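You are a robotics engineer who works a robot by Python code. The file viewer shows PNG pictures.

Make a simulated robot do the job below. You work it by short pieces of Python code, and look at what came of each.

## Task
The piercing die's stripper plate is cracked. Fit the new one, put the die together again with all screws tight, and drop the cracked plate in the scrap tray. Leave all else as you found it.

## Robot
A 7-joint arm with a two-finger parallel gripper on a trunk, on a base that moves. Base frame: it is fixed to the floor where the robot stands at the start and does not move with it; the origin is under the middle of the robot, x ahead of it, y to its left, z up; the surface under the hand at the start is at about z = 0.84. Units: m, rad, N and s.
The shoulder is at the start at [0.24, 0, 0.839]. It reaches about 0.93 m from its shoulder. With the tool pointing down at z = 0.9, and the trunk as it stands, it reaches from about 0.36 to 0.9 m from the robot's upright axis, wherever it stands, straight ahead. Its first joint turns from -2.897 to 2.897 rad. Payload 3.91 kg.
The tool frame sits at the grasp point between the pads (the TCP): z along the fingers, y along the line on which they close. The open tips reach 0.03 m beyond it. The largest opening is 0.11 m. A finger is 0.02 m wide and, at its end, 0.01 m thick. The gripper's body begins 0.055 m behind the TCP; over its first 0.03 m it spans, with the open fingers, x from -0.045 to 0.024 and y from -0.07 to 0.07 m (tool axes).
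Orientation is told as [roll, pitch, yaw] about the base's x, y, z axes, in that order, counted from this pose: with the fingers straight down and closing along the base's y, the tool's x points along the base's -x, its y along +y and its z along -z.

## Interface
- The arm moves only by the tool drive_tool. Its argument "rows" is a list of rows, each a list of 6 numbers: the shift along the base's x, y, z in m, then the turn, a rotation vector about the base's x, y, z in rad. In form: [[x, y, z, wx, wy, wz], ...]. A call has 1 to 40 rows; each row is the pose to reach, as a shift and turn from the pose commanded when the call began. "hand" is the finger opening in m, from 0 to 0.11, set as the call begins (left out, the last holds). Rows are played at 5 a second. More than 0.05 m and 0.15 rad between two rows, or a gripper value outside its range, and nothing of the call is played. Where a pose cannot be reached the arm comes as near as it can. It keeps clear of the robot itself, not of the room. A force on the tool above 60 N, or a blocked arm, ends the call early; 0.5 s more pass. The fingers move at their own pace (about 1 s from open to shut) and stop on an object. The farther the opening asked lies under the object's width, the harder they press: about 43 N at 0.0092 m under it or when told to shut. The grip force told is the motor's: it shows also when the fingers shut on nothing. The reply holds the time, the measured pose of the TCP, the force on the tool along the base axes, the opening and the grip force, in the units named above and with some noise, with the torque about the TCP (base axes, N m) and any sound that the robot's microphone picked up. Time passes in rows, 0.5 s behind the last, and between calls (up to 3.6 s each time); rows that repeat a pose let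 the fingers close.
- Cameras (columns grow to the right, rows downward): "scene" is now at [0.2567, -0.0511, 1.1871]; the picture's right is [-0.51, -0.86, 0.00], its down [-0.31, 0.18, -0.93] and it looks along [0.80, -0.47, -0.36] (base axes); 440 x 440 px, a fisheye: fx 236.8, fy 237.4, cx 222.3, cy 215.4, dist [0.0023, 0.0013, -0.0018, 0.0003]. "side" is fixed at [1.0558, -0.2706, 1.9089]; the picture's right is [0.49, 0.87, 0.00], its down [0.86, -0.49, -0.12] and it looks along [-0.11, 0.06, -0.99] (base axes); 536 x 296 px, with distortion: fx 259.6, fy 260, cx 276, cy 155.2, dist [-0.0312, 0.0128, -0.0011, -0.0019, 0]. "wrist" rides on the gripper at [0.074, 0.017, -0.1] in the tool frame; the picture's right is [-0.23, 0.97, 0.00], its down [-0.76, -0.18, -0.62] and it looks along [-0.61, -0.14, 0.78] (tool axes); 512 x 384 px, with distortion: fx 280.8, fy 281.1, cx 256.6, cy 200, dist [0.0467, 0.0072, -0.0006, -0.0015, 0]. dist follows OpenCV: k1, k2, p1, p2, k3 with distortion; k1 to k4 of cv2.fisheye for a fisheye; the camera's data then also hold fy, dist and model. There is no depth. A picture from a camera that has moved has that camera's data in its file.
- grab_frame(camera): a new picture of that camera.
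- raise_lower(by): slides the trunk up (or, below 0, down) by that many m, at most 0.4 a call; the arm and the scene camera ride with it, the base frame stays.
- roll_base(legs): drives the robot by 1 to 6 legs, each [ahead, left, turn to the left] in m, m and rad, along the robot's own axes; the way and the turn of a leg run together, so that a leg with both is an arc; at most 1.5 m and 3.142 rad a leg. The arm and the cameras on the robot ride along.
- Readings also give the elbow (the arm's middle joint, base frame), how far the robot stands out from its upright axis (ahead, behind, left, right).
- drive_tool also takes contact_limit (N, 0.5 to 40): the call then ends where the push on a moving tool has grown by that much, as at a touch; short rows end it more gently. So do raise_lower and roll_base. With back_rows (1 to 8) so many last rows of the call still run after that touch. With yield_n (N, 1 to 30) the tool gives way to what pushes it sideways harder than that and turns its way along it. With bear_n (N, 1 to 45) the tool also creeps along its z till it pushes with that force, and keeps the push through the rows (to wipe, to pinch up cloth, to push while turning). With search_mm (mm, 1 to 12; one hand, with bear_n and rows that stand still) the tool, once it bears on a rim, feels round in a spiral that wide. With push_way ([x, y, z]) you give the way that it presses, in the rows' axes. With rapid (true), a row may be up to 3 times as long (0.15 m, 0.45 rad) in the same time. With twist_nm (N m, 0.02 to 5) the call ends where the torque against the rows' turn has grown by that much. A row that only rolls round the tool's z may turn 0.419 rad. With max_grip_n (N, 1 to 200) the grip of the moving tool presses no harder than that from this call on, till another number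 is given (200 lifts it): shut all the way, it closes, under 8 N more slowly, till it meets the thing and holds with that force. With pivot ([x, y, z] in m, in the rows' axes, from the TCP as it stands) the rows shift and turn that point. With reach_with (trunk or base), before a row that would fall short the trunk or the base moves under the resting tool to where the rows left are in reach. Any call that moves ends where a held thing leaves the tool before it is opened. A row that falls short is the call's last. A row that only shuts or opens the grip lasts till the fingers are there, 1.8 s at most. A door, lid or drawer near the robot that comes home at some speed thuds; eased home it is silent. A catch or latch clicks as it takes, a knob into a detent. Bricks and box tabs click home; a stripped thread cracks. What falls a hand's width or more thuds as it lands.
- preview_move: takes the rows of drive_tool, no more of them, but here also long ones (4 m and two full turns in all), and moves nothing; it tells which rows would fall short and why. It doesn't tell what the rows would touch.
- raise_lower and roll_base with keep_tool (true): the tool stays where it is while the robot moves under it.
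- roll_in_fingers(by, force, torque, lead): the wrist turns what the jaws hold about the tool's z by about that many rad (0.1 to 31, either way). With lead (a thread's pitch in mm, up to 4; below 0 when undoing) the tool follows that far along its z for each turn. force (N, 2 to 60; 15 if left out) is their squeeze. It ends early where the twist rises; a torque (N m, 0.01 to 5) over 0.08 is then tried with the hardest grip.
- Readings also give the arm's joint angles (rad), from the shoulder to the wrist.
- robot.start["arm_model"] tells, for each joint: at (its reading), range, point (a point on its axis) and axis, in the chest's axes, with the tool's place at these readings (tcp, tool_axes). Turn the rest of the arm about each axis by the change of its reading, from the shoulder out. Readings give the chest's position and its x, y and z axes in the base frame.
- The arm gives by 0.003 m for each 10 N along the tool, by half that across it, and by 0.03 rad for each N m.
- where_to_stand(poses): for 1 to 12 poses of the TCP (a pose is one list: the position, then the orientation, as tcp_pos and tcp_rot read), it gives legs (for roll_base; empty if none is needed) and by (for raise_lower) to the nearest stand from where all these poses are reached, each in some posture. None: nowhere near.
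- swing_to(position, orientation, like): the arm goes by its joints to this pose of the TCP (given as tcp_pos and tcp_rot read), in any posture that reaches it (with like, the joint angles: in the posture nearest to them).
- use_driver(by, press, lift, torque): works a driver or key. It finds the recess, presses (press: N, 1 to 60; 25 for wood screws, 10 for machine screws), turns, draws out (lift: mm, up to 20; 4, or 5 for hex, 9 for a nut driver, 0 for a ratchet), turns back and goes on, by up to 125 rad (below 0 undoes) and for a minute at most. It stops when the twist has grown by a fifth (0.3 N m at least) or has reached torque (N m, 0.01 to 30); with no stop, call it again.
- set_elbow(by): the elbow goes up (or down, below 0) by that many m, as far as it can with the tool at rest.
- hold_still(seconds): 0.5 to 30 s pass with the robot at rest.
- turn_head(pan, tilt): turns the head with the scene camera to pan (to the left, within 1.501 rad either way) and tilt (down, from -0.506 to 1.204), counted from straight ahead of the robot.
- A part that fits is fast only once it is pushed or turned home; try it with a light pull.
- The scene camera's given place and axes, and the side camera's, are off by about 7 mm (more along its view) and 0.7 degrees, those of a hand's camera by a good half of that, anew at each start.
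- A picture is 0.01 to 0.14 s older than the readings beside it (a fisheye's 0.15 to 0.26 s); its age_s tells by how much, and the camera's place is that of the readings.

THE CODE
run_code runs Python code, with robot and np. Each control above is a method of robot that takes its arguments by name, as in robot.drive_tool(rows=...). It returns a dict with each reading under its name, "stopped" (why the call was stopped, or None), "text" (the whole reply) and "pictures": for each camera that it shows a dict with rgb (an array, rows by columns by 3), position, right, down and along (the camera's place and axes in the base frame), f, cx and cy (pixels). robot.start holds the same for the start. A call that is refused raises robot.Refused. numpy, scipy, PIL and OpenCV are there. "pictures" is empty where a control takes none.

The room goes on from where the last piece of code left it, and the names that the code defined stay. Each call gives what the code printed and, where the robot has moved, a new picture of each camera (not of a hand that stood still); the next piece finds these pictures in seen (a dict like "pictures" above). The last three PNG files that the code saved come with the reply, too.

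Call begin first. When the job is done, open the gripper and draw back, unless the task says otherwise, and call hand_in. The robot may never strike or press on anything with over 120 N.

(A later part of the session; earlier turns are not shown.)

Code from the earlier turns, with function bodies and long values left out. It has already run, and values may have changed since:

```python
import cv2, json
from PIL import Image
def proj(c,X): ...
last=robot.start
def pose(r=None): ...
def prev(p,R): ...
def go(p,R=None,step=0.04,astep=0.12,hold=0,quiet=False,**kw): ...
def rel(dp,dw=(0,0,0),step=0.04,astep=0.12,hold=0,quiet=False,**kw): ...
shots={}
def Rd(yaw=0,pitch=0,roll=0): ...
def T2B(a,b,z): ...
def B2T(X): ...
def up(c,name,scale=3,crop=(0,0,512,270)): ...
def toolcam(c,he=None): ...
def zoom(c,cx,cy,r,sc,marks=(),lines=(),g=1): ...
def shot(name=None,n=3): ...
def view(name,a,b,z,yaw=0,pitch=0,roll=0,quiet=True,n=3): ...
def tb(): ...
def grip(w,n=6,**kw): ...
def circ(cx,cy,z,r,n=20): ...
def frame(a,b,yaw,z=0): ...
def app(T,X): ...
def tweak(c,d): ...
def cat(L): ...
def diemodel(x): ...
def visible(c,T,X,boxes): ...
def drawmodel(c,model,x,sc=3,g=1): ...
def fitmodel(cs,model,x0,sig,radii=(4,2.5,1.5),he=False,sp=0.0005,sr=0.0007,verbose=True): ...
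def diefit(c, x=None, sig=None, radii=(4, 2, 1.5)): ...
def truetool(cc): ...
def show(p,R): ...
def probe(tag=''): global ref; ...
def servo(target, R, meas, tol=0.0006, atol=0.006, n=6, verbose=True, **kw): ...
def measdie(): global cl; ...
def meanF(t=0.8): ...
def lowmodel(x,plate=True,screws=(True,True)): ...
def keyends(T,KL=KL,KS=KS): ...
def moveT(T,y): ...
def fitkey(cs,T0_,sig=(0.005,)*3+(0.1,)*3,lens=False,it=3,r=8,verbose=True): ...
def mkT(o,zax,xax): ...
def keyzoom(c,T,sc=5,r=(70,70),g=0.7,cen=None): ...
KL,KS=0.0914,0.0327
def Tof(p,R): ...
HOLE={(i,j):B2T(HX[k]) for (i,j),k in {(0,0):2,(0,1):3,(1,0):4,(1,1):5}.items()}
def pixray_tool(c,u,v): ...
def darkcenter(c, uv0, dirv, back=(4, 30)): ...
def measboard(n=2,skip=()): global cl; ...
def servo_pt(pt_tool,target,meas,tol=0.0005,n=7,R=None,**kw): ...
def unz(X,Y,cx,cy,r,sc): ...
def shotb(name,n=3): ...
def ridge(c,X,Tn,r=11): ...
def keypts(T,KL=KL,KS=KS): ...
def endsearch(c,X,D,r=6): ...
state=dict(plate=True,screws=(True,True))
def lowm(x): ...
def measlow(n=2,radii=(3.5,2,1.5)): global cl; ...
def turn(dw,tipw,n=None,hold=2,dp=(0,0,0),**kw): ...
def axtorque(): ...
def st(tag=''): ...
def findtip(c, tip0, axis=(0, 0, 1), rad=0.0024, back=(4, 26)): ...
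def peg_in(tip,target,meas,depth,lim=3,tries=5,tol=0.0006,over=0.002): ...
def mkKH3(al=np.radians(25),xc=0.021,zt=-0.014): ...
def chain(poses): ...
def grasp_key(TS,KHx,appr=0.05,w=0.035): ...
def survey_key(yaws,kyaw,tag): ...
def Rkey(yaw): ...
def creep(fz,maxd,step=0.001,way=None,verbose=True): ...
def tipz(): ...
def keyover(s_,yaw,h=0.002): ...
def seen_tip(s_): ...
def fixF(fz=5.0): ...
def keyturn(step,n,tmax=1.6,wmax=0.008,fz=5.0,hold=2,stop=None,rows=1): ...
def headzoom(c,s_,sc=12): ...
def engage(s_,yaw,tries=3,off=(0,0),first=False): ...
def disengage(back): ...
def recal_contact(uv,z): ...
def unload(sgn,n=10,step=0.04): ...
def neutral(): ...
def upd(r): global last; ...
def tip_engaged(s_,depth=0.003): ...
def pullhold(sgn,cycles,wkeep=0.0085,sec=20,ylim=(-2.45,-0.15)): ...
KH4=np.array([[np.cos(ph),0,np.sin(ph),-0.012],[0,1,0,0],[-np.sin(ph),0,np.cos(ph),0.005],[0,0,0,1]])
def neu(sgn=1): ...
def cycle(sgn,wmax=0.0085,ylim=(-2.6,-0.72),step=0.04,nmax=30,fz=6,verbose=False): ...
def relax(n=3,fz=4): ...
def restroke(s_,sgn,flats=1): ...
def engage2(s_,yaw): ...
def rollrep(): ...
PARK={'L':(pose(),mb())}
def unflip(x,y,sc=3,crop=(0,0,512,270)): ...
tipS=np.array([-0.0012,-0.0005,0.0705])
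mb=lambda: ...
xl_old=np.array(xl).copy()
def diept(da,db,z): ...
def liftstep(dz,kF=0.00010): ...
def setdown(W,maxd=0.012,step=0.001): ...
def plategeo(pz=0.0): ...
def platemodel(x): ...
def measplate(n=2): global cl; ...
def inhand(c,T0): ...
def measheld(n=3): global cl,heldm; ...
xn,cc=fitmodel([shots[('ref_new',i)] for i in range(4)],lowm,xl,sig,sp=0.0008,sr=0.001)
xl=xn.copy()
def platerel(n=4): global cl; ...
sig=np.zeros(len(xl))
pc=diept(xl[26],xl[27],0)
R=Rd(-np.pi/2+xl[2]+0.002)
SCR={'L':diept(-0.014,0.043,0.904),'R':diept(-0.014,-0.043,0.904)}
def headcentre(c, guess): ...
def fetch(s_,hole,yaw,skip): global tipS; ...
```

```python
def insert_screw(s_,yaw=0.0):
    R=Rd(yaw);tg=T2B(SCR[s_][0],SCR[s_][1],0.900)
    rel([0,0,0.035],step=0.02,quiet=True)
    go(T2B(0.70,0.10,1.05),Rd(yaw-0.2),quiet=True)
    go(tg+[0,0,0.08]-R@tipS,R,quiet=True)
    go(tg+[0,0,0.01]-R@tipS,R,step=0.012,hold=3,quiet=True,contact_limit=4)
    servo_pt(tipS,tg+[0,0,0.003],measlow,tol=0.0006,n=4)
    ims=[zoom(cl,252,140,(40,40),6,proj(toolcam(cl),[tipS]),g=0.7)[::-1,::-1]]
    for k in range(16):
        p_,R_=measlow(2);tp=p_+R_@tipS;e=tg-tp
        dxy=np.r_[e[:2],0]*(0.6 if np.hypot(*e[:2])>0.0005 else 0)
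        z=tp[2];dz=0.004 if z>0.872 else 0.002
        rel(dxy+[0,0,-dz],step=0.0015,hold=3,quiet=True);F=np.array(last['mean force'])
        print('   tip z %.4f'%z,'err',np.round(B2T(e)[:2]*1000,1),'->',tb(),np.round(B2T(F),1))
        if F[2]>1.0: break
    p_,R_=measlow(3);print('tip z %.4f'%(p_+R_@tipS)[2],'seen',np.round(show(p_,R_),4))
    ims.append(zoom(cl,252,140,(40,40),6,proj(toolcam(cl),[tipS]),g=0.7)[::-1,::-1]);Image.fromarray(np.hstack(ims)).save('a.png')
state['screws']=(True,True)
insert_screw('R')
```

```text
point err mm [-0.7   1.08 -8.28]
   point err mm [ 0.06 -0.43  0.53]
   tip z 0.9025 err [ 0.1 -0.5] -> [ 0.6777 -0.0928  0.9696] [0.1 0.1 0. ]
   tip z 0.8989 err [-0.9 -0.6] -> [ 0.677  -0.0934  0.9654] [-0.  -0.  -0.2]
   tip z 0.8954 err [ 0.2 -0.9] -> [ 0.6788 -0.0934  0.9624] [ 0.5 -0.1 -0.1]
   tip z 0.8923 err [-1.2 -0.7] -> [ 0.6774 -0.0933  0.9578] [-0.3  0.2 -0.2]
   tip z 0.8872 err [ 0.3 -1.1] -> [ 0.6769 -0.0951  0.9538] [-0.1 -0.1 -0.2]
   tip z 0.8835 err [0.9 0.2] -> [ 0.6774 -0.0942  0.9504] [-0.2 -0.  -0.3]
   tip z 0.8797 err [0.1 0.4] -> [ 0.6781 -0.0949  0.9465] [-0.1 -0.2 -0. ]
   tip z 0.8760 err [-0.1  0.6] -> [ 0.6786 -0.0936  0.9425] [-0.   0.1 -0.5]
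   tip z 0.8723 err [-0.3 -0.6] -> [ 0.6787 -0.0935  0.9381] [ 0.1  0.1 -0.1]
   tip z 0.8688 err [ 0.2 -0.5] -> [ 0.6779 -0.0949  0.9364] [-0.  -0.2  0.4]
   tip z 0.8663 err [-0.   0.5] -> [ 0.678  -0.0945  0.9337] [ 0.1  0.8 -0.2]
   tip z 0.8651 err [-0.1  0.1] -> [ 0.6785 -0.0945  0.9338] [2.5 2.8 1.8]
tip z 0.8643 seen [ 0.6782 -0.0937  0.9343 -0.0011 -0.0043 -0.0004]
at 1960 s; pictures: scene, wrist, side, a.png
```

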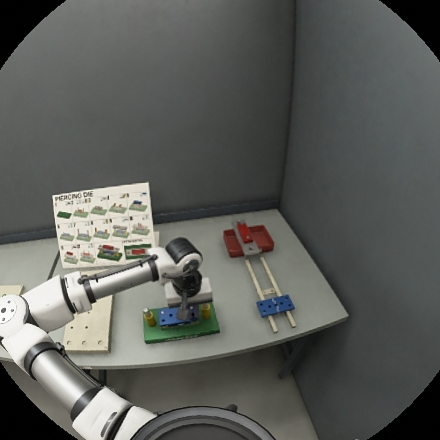

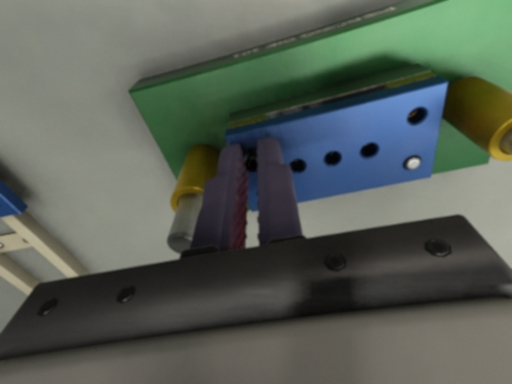

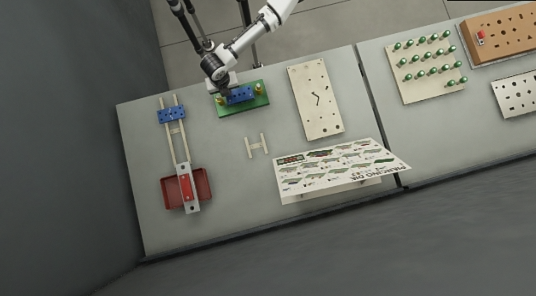

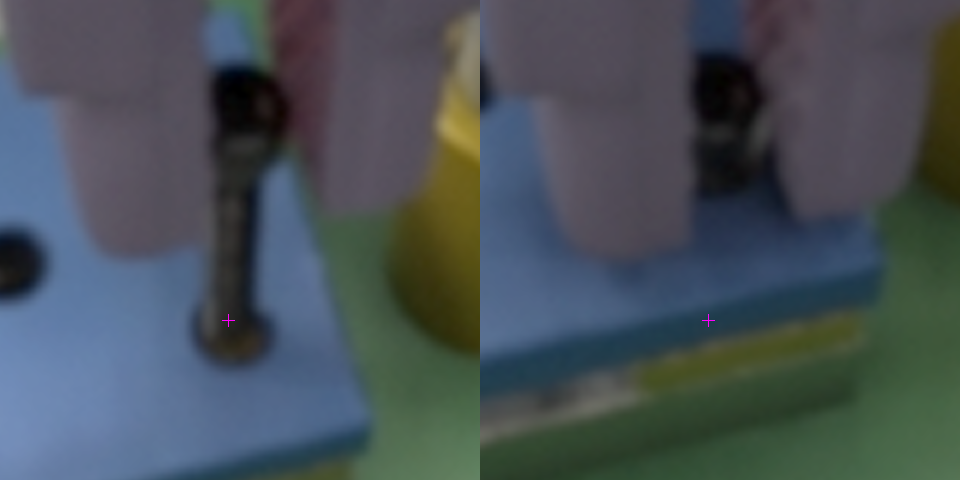

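```python
rel(T2B(0.0008,0.0005,0),hold=3,quiet=True);st()
r=upd(robot.roll_in_fingers(by=18.8,lead=0.8,force=15));rollrep()
c=shot('tmp',3);Image.fromarray(zoom(c,252,155,(40,40),10,proj(toolcam(c),[[0,0,0.0245]]),g=0.7)[::-1,::-1]).save('a.png')
```

```text
abz [ 0.6786 -0.0945  0.9339] rpy [-0.001 -0.001 -0.003] F [0.3 1.1 0.9] T [ 0.03 -0.01  0.01] Tz 0.08 w 0.0086 g 25.7 
['time_s: 2017.4', 'mean force: [0.28, 0.49, 0.19]', 'width: 0.0154', 'grip_force: 0.0', 'elbow: [0.5254, 0.0706, 1.04]', 'fingers rolled: 18.797', 'strokes: 7']
 abz [ 0.6798 -0.0928  0.9309] rpy [ 0.     0.006 -3.114] F [0.1 0.5 0.2] T [-0.01 -0.02  0.  ] Tz -0.03 w 0.0154 g 0.0
at 2017 s; pictures: scene, wrist, side, a.png
```

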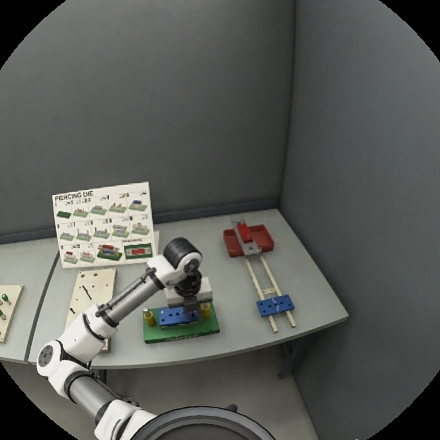

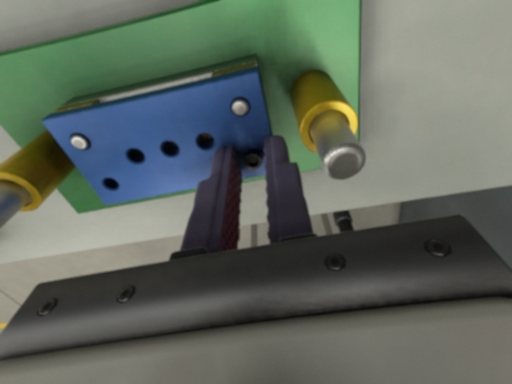

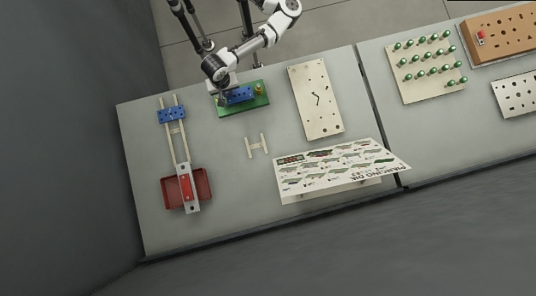

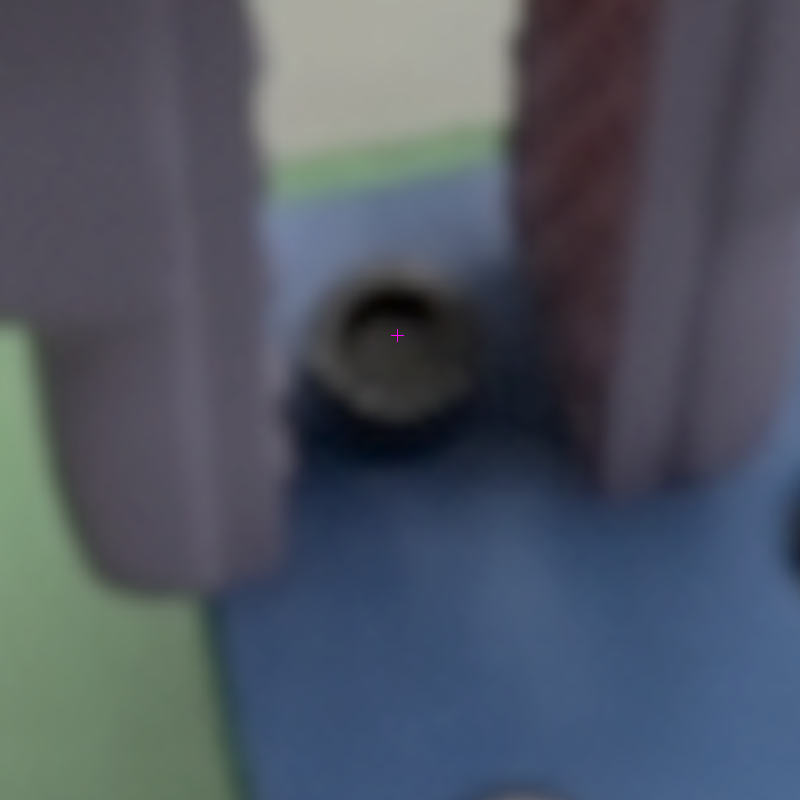

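```python
r=upd(robot.roll_in_fingers(by=18.8,lead=0.4,force=15));rollrep()
c=shot('tmp',3);Image.fromarray(zoom(c,252,155,(40,40),10,proj(toolcam(c),[[0,0,0.0245]]),g=0.7)[::-1,::-1]).save('a.png')
```

```text
['time_s: 2076.0', 'mean force: [0.12, 0.07, -0.07]', 'width: 0.0155', 'grip_force: 0.1', 'elbow: [0.5184, 0.0563, 1.0068]', 'fingers rolled: 10.367', 'strokes: 7', 'stopped: it turns too hard, or the strokes slip, at about 0.16 N m']
 abz [ 0.6801 -0.0926  0.9313] rpy [-0.002 -0.012 -1.633] F [ 0.1  0.1 -0.1] T [-0.02  0.    0.01] Tz 0.02 w 0.0155 g 0.1 it turns too hard, or the strokes slip, at about 0.16 N m
at 2076 s; pictures: scene, wrist, side, a.png
```

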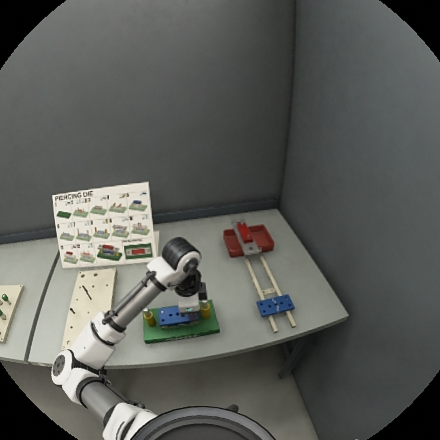

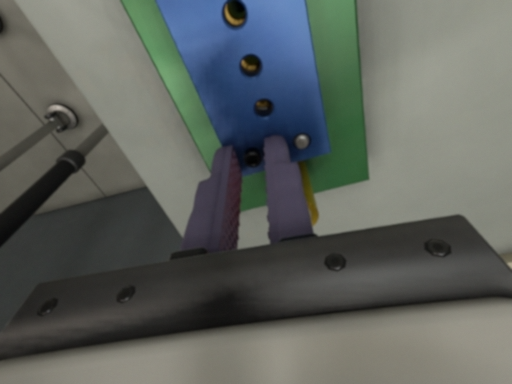

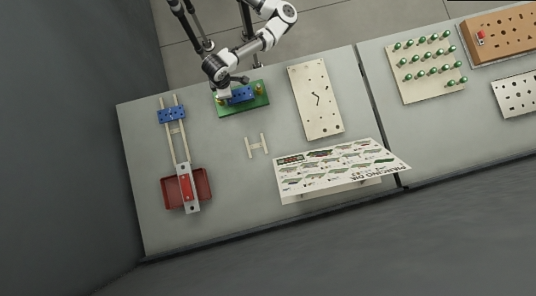

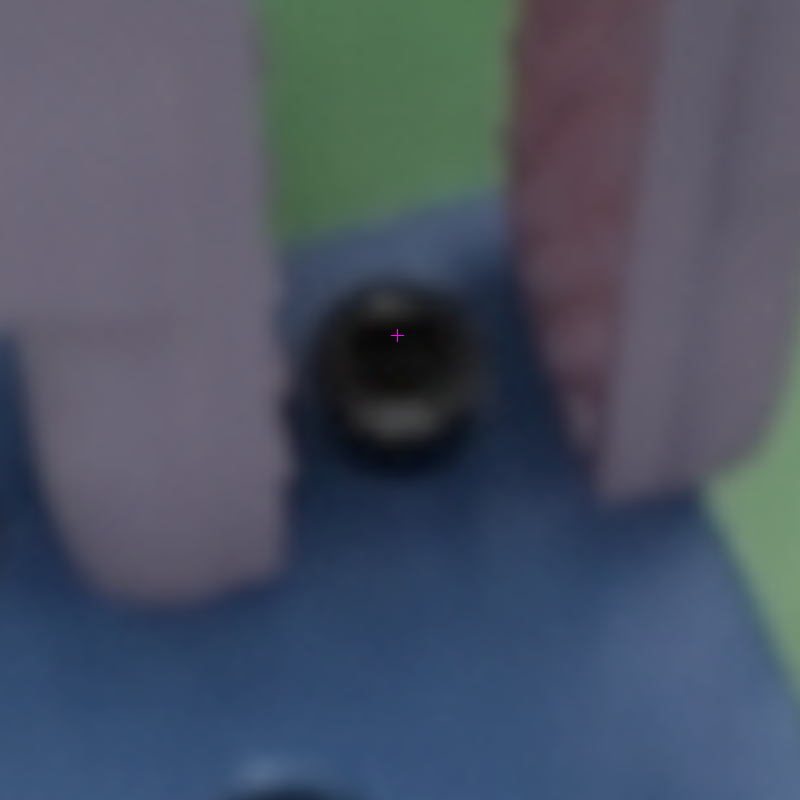

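```python
rel([0,0,0.03],step=0.006,hold=1,quiet=True,contact_limit=4);rel([0,0,0.08],step=0.03,quiet=True)
go(T2B(0.70,0.10,1.04),Rd(-0.5),quiet=True)
fetch('L',HOLE[0,1],0.0,(3,4))
import shutil;shutil.copy('a.png','b.png')
assert abs(tipS[0])<0.003 and abs(tipS[1])<0.002 and 0.007<last['width']<0.0095
xl[16:18]=[-0.014,-0.043];state['screws']=(True,False)
insert_screw('L')
```

```text
servo err mm [-5.01 -0.39 -5.11] mrad [-2.6  5.3  5.4]
   servo err mm [0.38 0.05 0.03] mrad [-2.3  5.1  5.4]
   servo err mm [1.41 0.89 0.19] mrad [-2.7  3.3  5.2]
   servo err mm [ 1.27 -0.07  0.23] mrad [-2.   4.9  5.1]
   servo err mm [0.2  0.18 0.27] mrad [-2.4  3.6  5.4]
t 2094.7 abz [0.7495 0.3039 0.9135] rpy [ 0.002 -0.005  0.001] F [ 0.6 -0.5  0.3] T [ 0.   -0.02 -0.01] w 0.0087 g 24.6 stop None
    mean force: [-0.07, -0.04, 0.07]
0 abz [0.7504 0.3046 0.9221] rpy [ 0.002 -0.005  0.001] F [-0.4 -0.4  0.1] T [-0.02  0.03  0.01] Tz -0.01 w 0.0086 g 25.3 
1 abz [0.7505 0.3048 0.9325] rpy [ 0.002 -0.006  0.001] F [0.2 0.1 0.1] T [-0.01  0.02  0.  ] Tz 0.00 w 0.0086 g 24.8 
2 abz [0.7495 0.3057 0.9418] rpy [ 0.002 -0.005  0.001] F [-0.2  0.1 -0.3] T [-0.    0.01  0.  ] Tz 0.00 w 0.0086 g 24.9 
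tip [-0.0002 -0.0002  0.07  ] [252.5804 125.5066] 8.89549782499671
   point err mm [-1.02 -1.4  -8.25]
   point err mm [-0.55  0.8  -1.16]
   point err mm [-0.61  0.72 -0.1 ]
   point err mm [ 0.19 -0.41 -0.05]
   tip z 0.9030 err [ 0.2 -0.4] -> [ 0.6777 -0.0068  0.9677] [ 0.   0.1 -0.1]
   tip z 0.8984 err [-0.3 -0.4] -> [ 0.6776 -0.0082  0.964 ] [-0.4  0.1  0.1]
   tip z 0.8944 err [-0.3 -1.1] -> [ 0.6762 -0.0077  0.9606] [-0.2 -0.  -0.1]
   tip z 0.8908 err [0.9 0.1] -> [ 0.6791 -0.0069  0.9571] [ 0.3  0.4 -0.4]
   tip z 0.8871 err [-0.4 -1.1] -> [ 0.677  -0.0061  0.9537] [-0.4  0.  -0.1]
   tip z 0.8835 err [ 1.1 -0.2] -> [ 0.6783 -0.0089  0.9481] [0.  0.1 0.1]
   tip z 0.8784 err [-0.7  1.4] -> [ 0.6782 -0.0063  0.9451] [-0.7  0.1  0.2]
   tip z 0.8752 err [-0.3 -1.1] -> [ 0.6773 -0.0064  0.942 ] [ 0.  -0.3 -0. ]
   tip z 0.8716 err [-0.2 -0. ] -> [ 0.678  -0.0069  0.9387] [-0.  -0.1  0. ]
   tip z 0.8686 err [0.  0.4] -> [ 0.6774 -0.0082  0.9362] [ 0.5  0.3 -0.4]
   tip z 0.8659 err [1.  1.2] -> [ 0.6768 -0.0078  0.9352] [-1.2 -0.3  0.5]
   tip z 0.8655 err [0.7 0.3] -> [ 0.6767 -0.007   0.9334] [-1.8 -3.   1.4]
tip z 0.8641 seen [ 0.6765 -0.0075  0.9341 -0.0051  0.0001  0.0023]
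at 2126 s; pictures: scene, wrist, side, b.png, a.png
```

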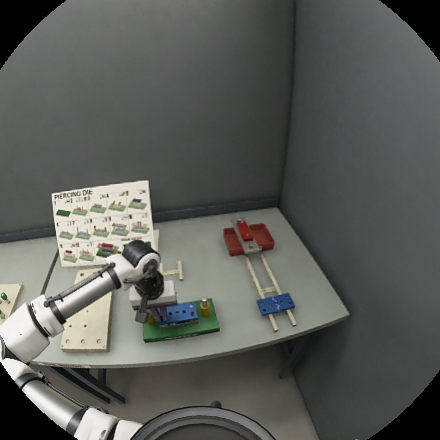

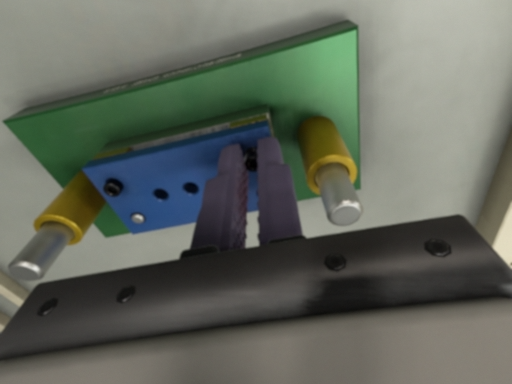

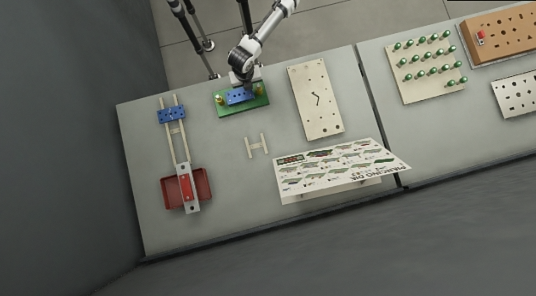

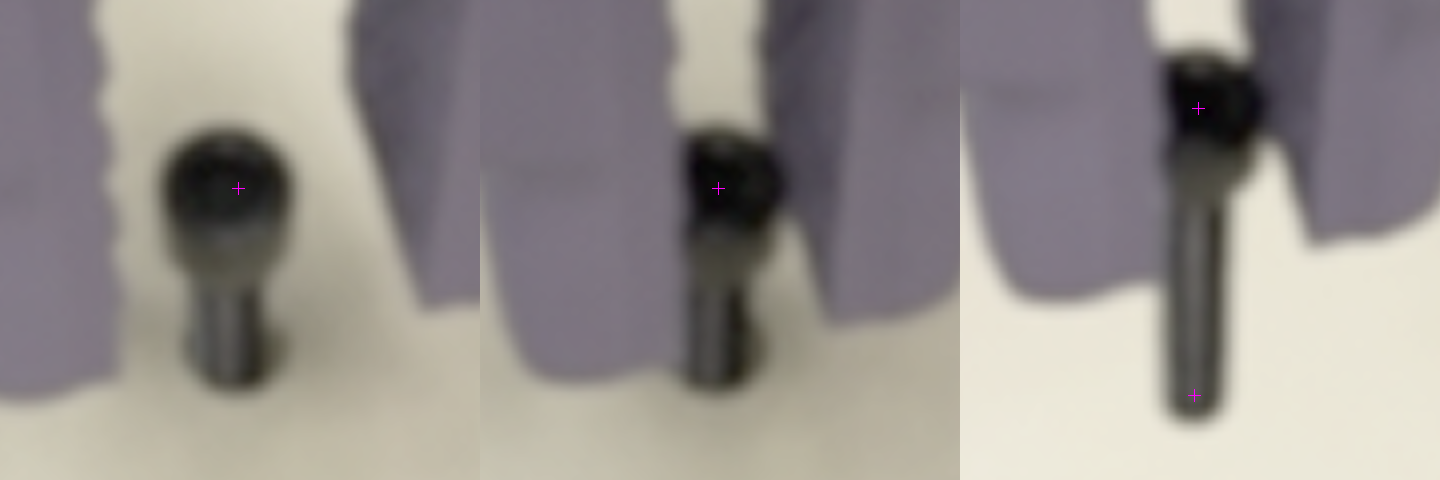

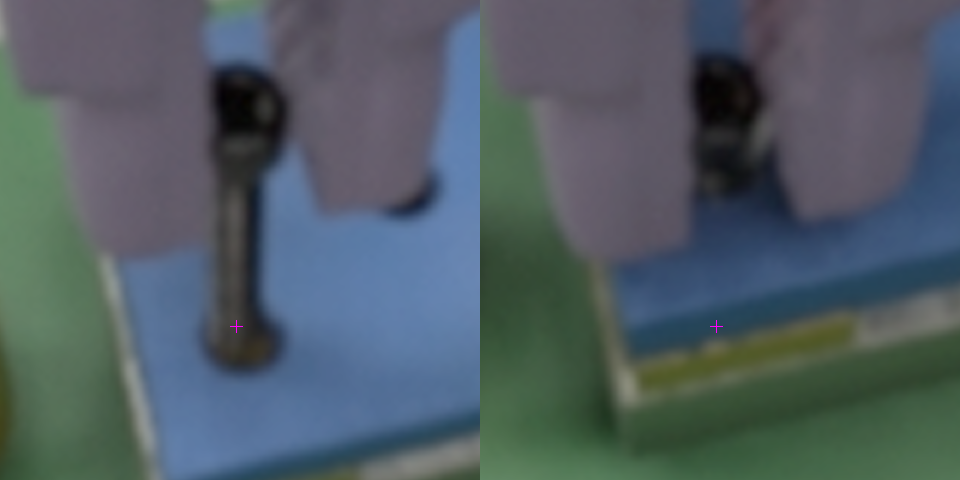

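```python
rel(T2B(-0.0002,-0.0006,0),hold=3,quiet=True);st()
r=upd(robot.roll_in_fingers(by=18.8,lead=0.8,force=15));rollrep()
c=shot('tmp',3);i1=zoom(c,252,155,(40,40),8,proj(toolcam(c),[[0,0,0.0245]]),g=0.7)[::-1,::-1]
if not r['stopped']:
    r=upd(robot.roll_in_fingers(by=18.8,lead=0.5,force=15));rollrep()
c=shot('tmp',3);i2=zoom(c,252,155,(40,40),8,proj(toolcam(c),[[0,0,0.0245]]),g=0.7)[::-1,::-1]
Image.fromarray(np.hstack([i1,i2])).save('a.png')
```

```text
abz [ 0.6767 -0.007   0.9334] rpy [-0.004  0.     0.002] F [-1.7 -2.4  1.7] T [-0.07  0.02 -0.02] Tz -0.16 w 0.0086 g 25.2 
['time_s: 2183.2', 'mean force: [-0.13, 0.28, 0.0]', 'width: 0.0153', 'grip_force: 0.1', 'elbow: [0.4703, 0.1207, 1.0318]', 'fingers rolled: 18.797', 'strokes: 7']
 abz [ 0.6779 -0.0082  0.9306] rpy [ 0.015  0.    -3.111] F [-0.2  0.2  0. ] T [ 0.03 -0.   -0.01] Tz -0.02 w 0.0153 g 0.1 
['time_s: 2233.2', 'mean force: [-0.19, 0.29, 0.03]', 'width: 0.0164', 'grip_force: 0.1', 'elbow: [0.4728, 0.119, 1.0269]', 'fingers rolled: 9.076', 'strokes: 6', 'stopped: it turns too hard, or the strokes slip, at about 0.13 N m']
 abz [ 0.679  -0.0089  0.9303] rpy [0.012 0.    2.819] F [-0.3  0.2  0. ] T [0.04 0.02 0.01] Tz 0.00 w 0.0164 g 0.1 it turns too hard, or the strokes slip, at about 0.13 N m
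at 2233 s; pictures: scene, wrist, side, a.png
```

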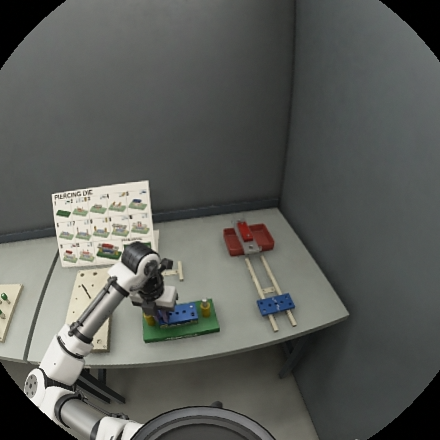

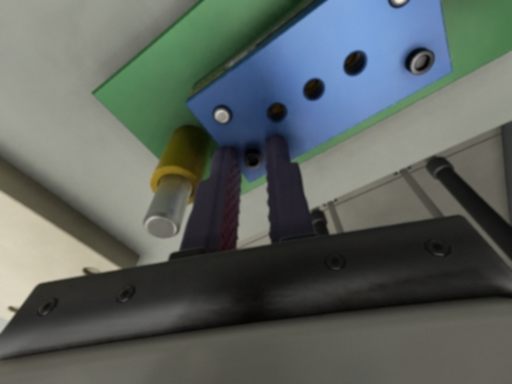

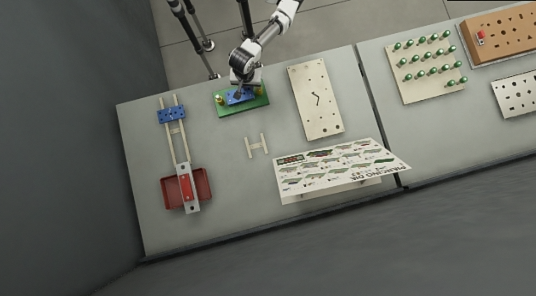

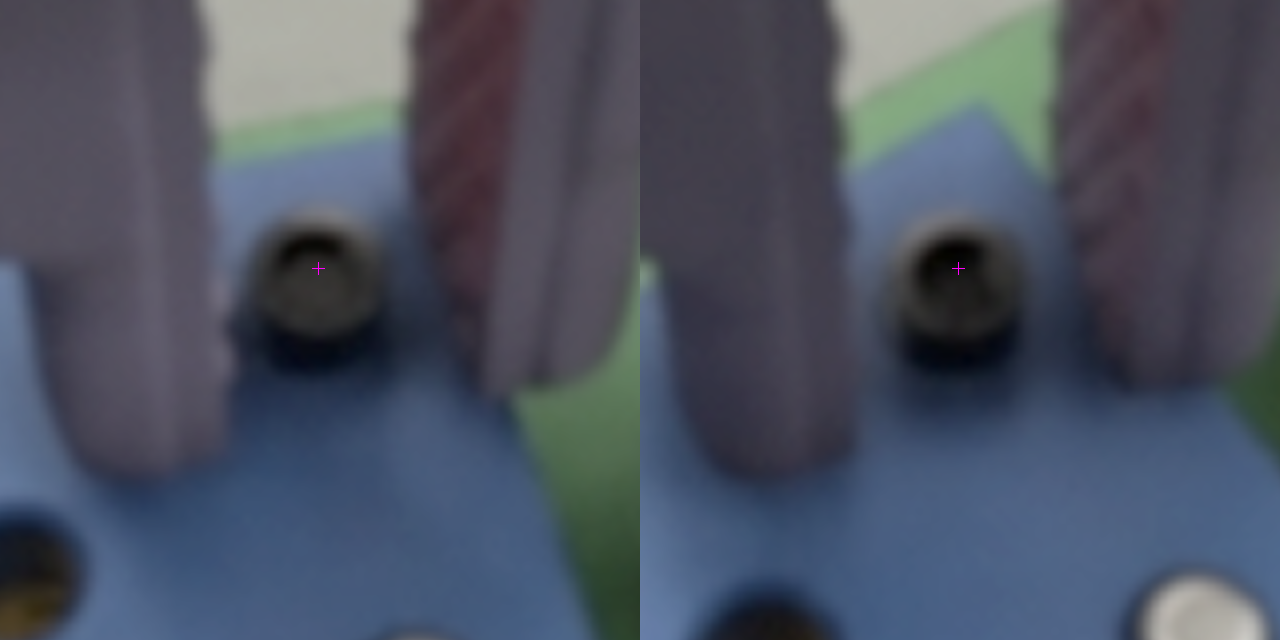

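```python
rel([0,0,0.03],step=0.006,hold=1,quiet=True,contact_limit=4);rel([0,0,0.04],step=0.03,quiet=True)
print(last['joint angles'])
# unwind the wrist the way it came
rel([0,0,0],[0,0,1.8],quiet=True,hand=0.08);print(last['joint angles'],show(*pose()))
ims=[]
for i,(a,b,z,yw,pt) in [(1,(0.6925,-0.05,1.0,-np.pi/2,0)),(0,(0.70,-0.05,1.0,0,0)),(3,(0.70,-0.05,0.99,0,-0.35)),(2,(0.6925,-0.05,0.99,1.3,0))]:
    c=view(('ref_snug',i),a,b,z,yw,pt)
    if c is not None: ims.append(cv2.resize(c['rgb'][:270][::-1,::-1],None,fx=1.8,fy=1.8,interpolation=cv2.INTER_CUBIC))
Image.fromarray(np.vstack([np.hstack(ims[:2]),np.hstack(ims[2:])])).save('a.png')
state['screws']=(True,True);x0=xl.copy();x0[12:14]=xl_old[12:14];x0[14:18]=[-0.014,0.043,-0.014,-0.043]
sig=np.zeros(len(xl));sig[:3]=[0.001,0.001,0.005];sig[5]=0.001;sig[12:14]=0.001;sig[14:18]=0.0007;sig[26:29]=[0.001,0.001,0.01]
xn,cc=fitmodel([shots[('ref_snug',i)] for i in range(4)],lowm,x0,sig,sp=0.0008,sr=0.001)
print(np.round((xn-x0)*1000,2))
```

```text
[-1.264, 1.506, 1.396, 2.176, -1.627, -1.742, 2.548]
[-1.267, 1.487, 1.384, 2.196, -1.602, -1.765, 0.738] [ 0.677  -0.0073  1.0006  0.012   0.002  -1.6637]
fit [ 0.6925 -0.0504  0.021   0.0275  0.0545  0.9002  0.02    0.0046  0.0142  0.0431  0.0032  0.899   0.0052  0.9019 -0.0143  0.0425 -0.0142 -0.043   0.0533  0.1084  0.8666  0.0816  0.9457  0.0069
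  0.9153  0.0127 -0.0006 -0.0004  0.0013] n [347, 311, 313, 307] cost/pt 0.216
[ 0.07 -0.11  0.18  0.    0.   -0.08  0.    0.    0.    0.    0.    0.   -0.   -0.06 -0.25 -0.47 -0.15  0.01  0.    0.    0.    0.    0.    0.    0.    0.   -0.54 -0.18 -0.67]
at 2248 s; pictures: scene, wrist, side, a.png
```

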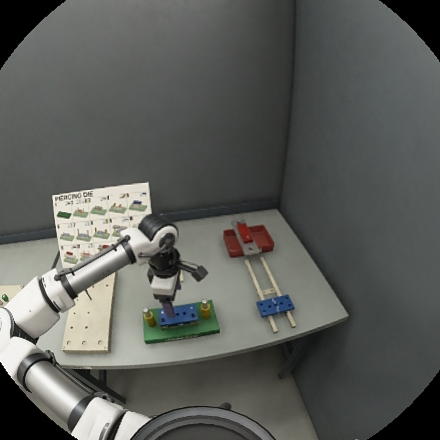

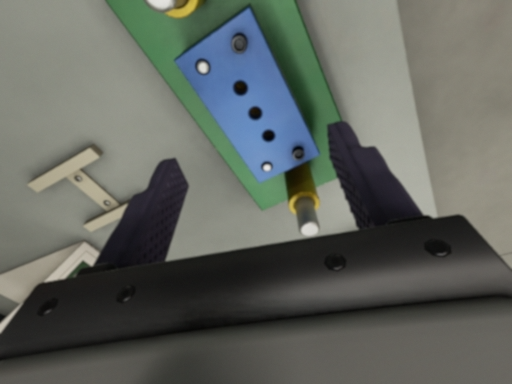

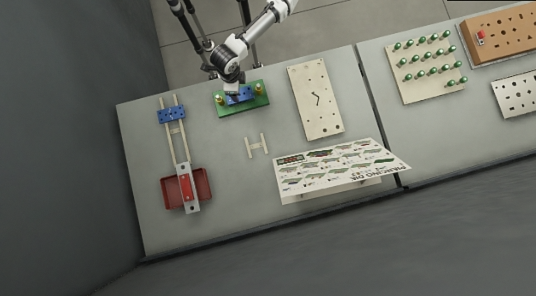

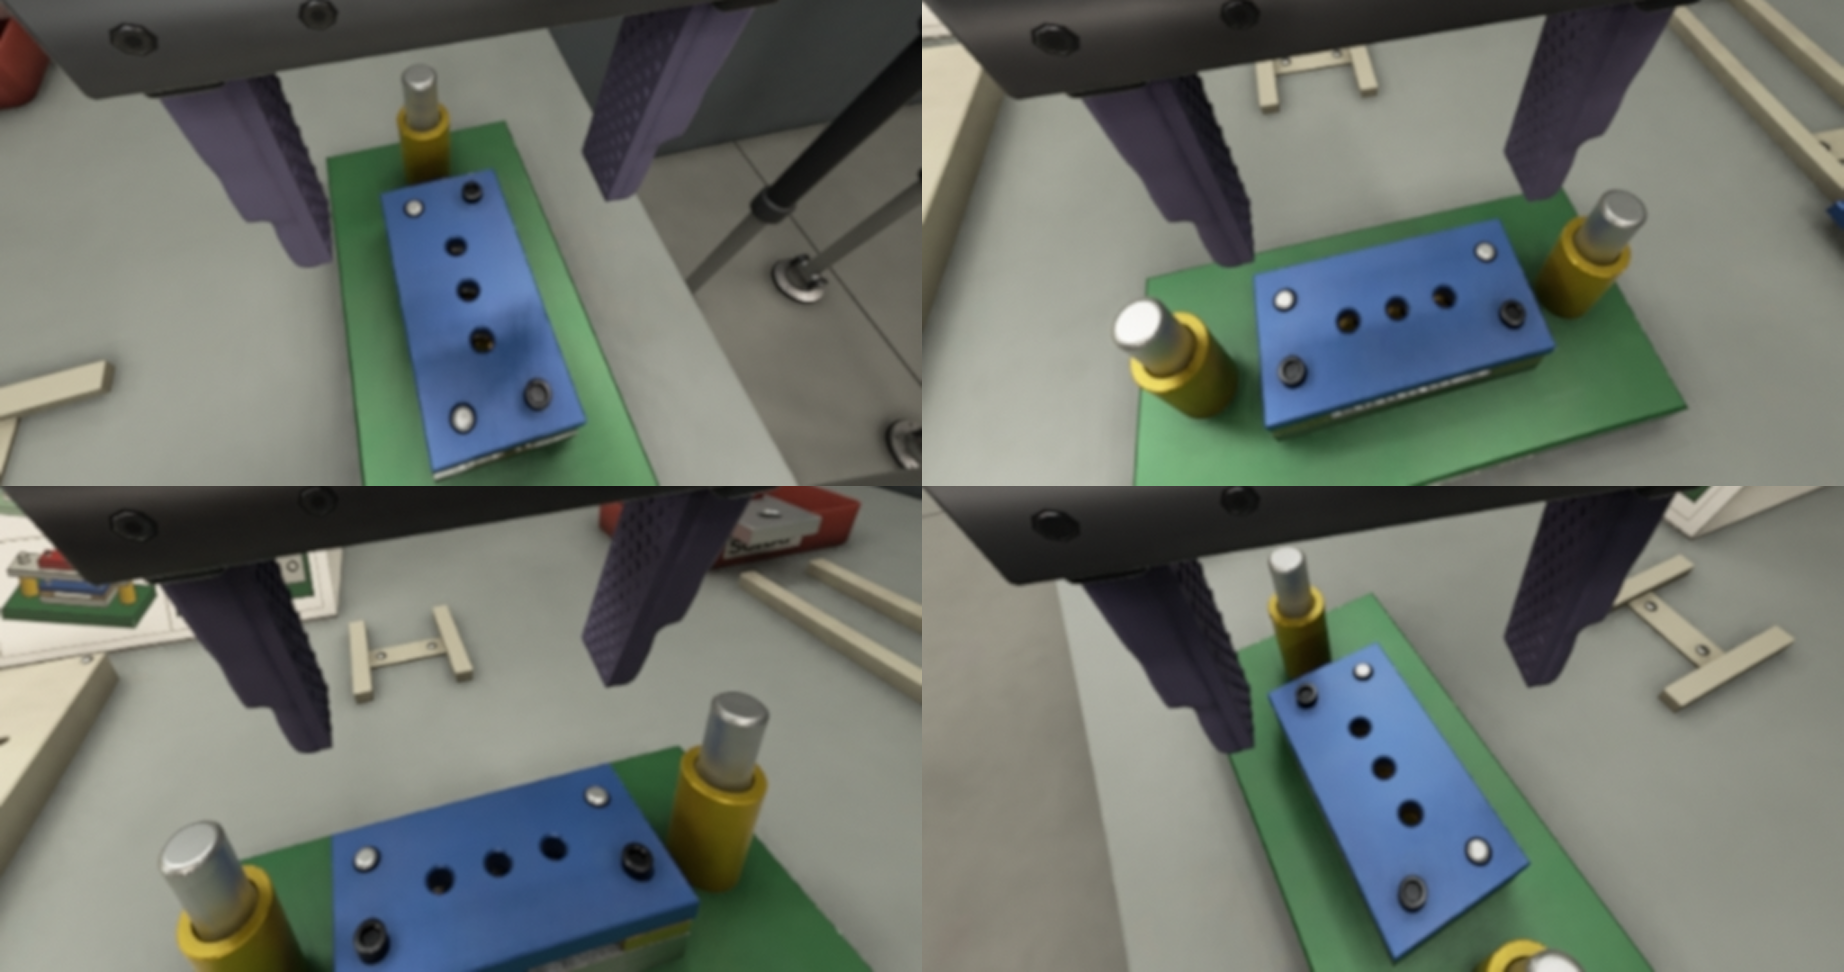

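```python
xl=xn.copy();SCR={'L':diept(-0.0141,0.0428,0.904),'R':diept(-0.0141,-0.043,0.904)};print(SCR)
rel([0,0,0.05],quiet=True,hand=0.035,max_grip_n=200)
TS=survey_key([1.4,0.7,0.0],-2.364,'sv6')
shutil.copy('a.png','b.png')
```

```text
{'L': array([ 0.6775, -0.0079,  0.904 ]), 'R': array([ 0.6793, -0.0937,  0.904 ])}
   seen-read [-0.4 -0.9 -0.5] 8
   seen-read [-0.4 -1.4 -1.5] 6
   seen-read [-0.8 -1.6  0.2] 3
key corner [0.7991 0.2447 0.9476] long [ 0.1881  0.003  -0.9821] short [-0.7372 -0.6604 -0.1432] len 0.0914 0.0327 n [(12, 1), (17, 1), (42, 1)] w [4.8 5.  4.9] cost 0.17
tip [0.8163 0.245  0.8579]
at 2255 s; pictures: scene, wrist, side, a.png, b.png
```

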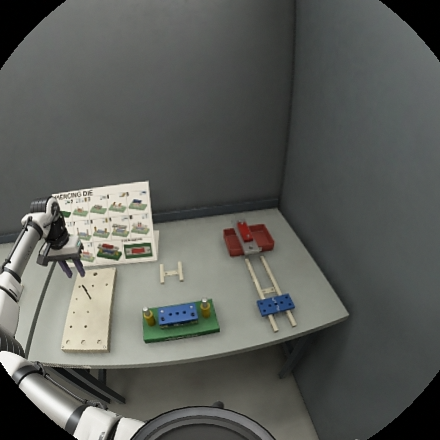

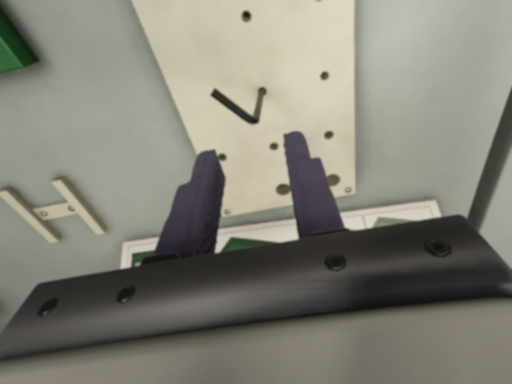

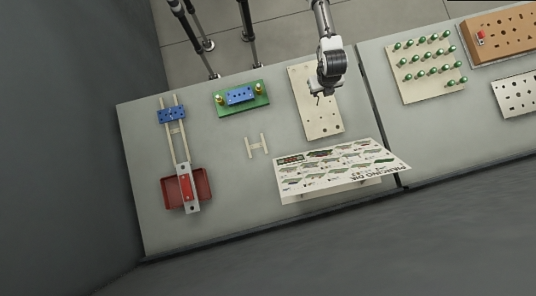

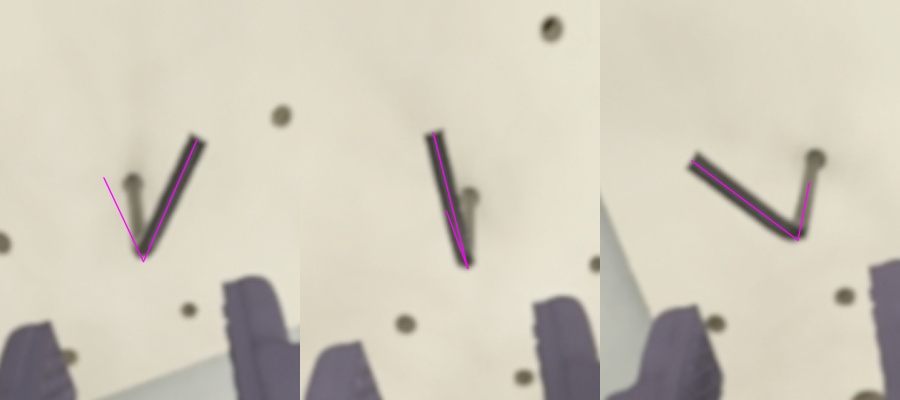

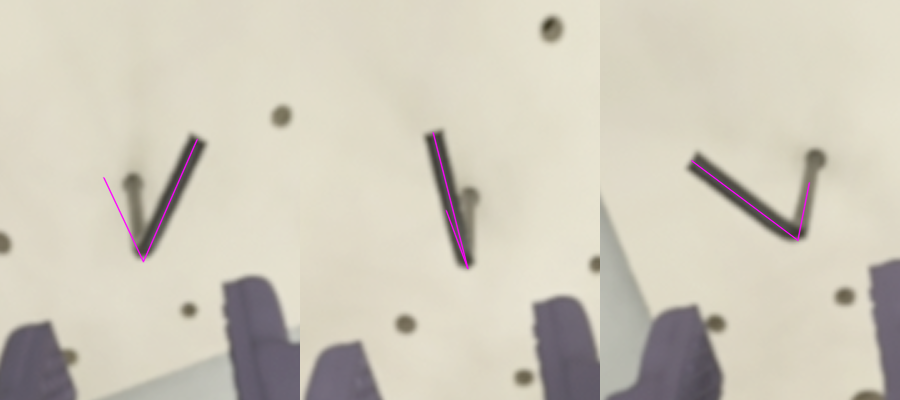

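```python
cor=T2B(0.7995,0.2447,0.9463);tp=T2B(0.8068,0.2495,0.8553);zax=(tp-cor)/np.linalg.norm(tp-cor)
ks_=[('sv6',i) for i in range(3)]
TS=fitkey([shots[k] for k in ks_],mkT(cor,zax,T2B(-0.745,-0.667,0)),sig=(0.002,)*3+(0.03,)*3,r=6,it=3)
print('tip',B2T(app(TS,np.array([[0,0,KL]]))[0]))
Image.fromarray(np.hstack([keyzoom(shots[k],TS,2.5,(60,80)) for k in ks_])).save('a.png')
```

```text
key corner [0.7995 0.2444 0.9466] long [ 0.0805  0.0536 -0.9953] short [-0.7568 -0.6465 -0.096 ] len 0.0914 0.0327 n [(36, 1), (12, 1), (42, 1)] w [4.8 4.7 4.9] cost 0.10
tip [0.8069 0.2493 0.8557]
at 2255 s; pictures: a.png
```

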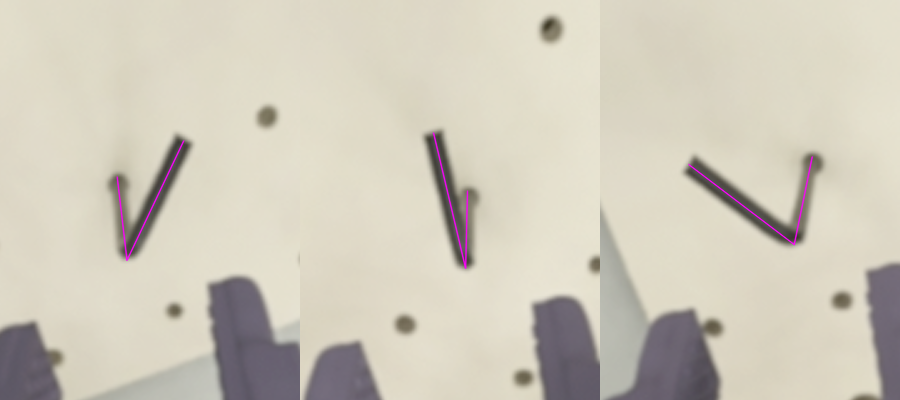

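```python
KHm=grasp_key(TS,KH4,appr=0.05)
print(np.round(KHm,4));st()
tipM=app(KHm,np.array([[0,0,KL]]))[0];kaxT=KHm[:3,2].copy()
c=shot('tmp',4);print(tipM,proj(toolcam(c),[tipM]))
t_,ue,w_=findtip(c,np.array([0.0576,-0.0001,0.0651]),kaxT);print(t_,ue)
up(c,'a.png',4,(130,0,390,260))
```

```text
[ 0.7911  0.2371  0.94   -0.0192 -0.9339  0.7213] every row is in reach
   servo err mm [-0.73 -0.72  2.93] mrad [-0.2  0.9 -6.4]
   servo err mm [ 0.49  0.05 -0.27] mrad [-0.5  0.8 -5.7]
t 2263.3 abz [0.7916 0.2373 0.9403] rpy [-0.023 -0.935  0.731] F [-0.6  0.4  0.6] T [ 0.01 -0.02  0.  ] w 0.0122 g 0.0 stop None
    mean force: [-0.02, -0.04, -0.22]
t 2265.1 abz [0.7916 0.2373 0.9403] rpy [-0.023 -0.933  0.729] F [0. 0. 0.] T [-0.   -0.02  0.01] w 0.0043 g 43.1 stop None
    mean force: [0.07, -0.16, -0.04]
t 2267.0 abz [0.7922 0.2373 0.9566] rpy [-0.023 -0.933  0.729] F [ 0.3 -0.2  0.4] T [0.01 0.01 0.02] w 0.0043 g 43.3 stop None
[[ 0.6693 -0.0027  0.743  -0.0119]
 [ 0.0045  1.     -0.0004 -0.0004]
 [-0.743   0.0037  0.6693  0.0053]
 [ 0.      0.      0.      1.    ]]
 abz [0.7912 0.237  0.9719] rpy [-0.022 -0.933  0.728] F [-0.2  0.1 -0.3] T [-0.05 -0.01  0.05] Tz 0.05 w 0.0043 g 42.7 
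[ 0.056  -0.0004  0.0665] [[226.2837  27.3952]]
[0.0586 0.0001 0.064 ] [225.3348  21.8061]
at 2268 s; pictures: scene, wrist, side, a.png
```

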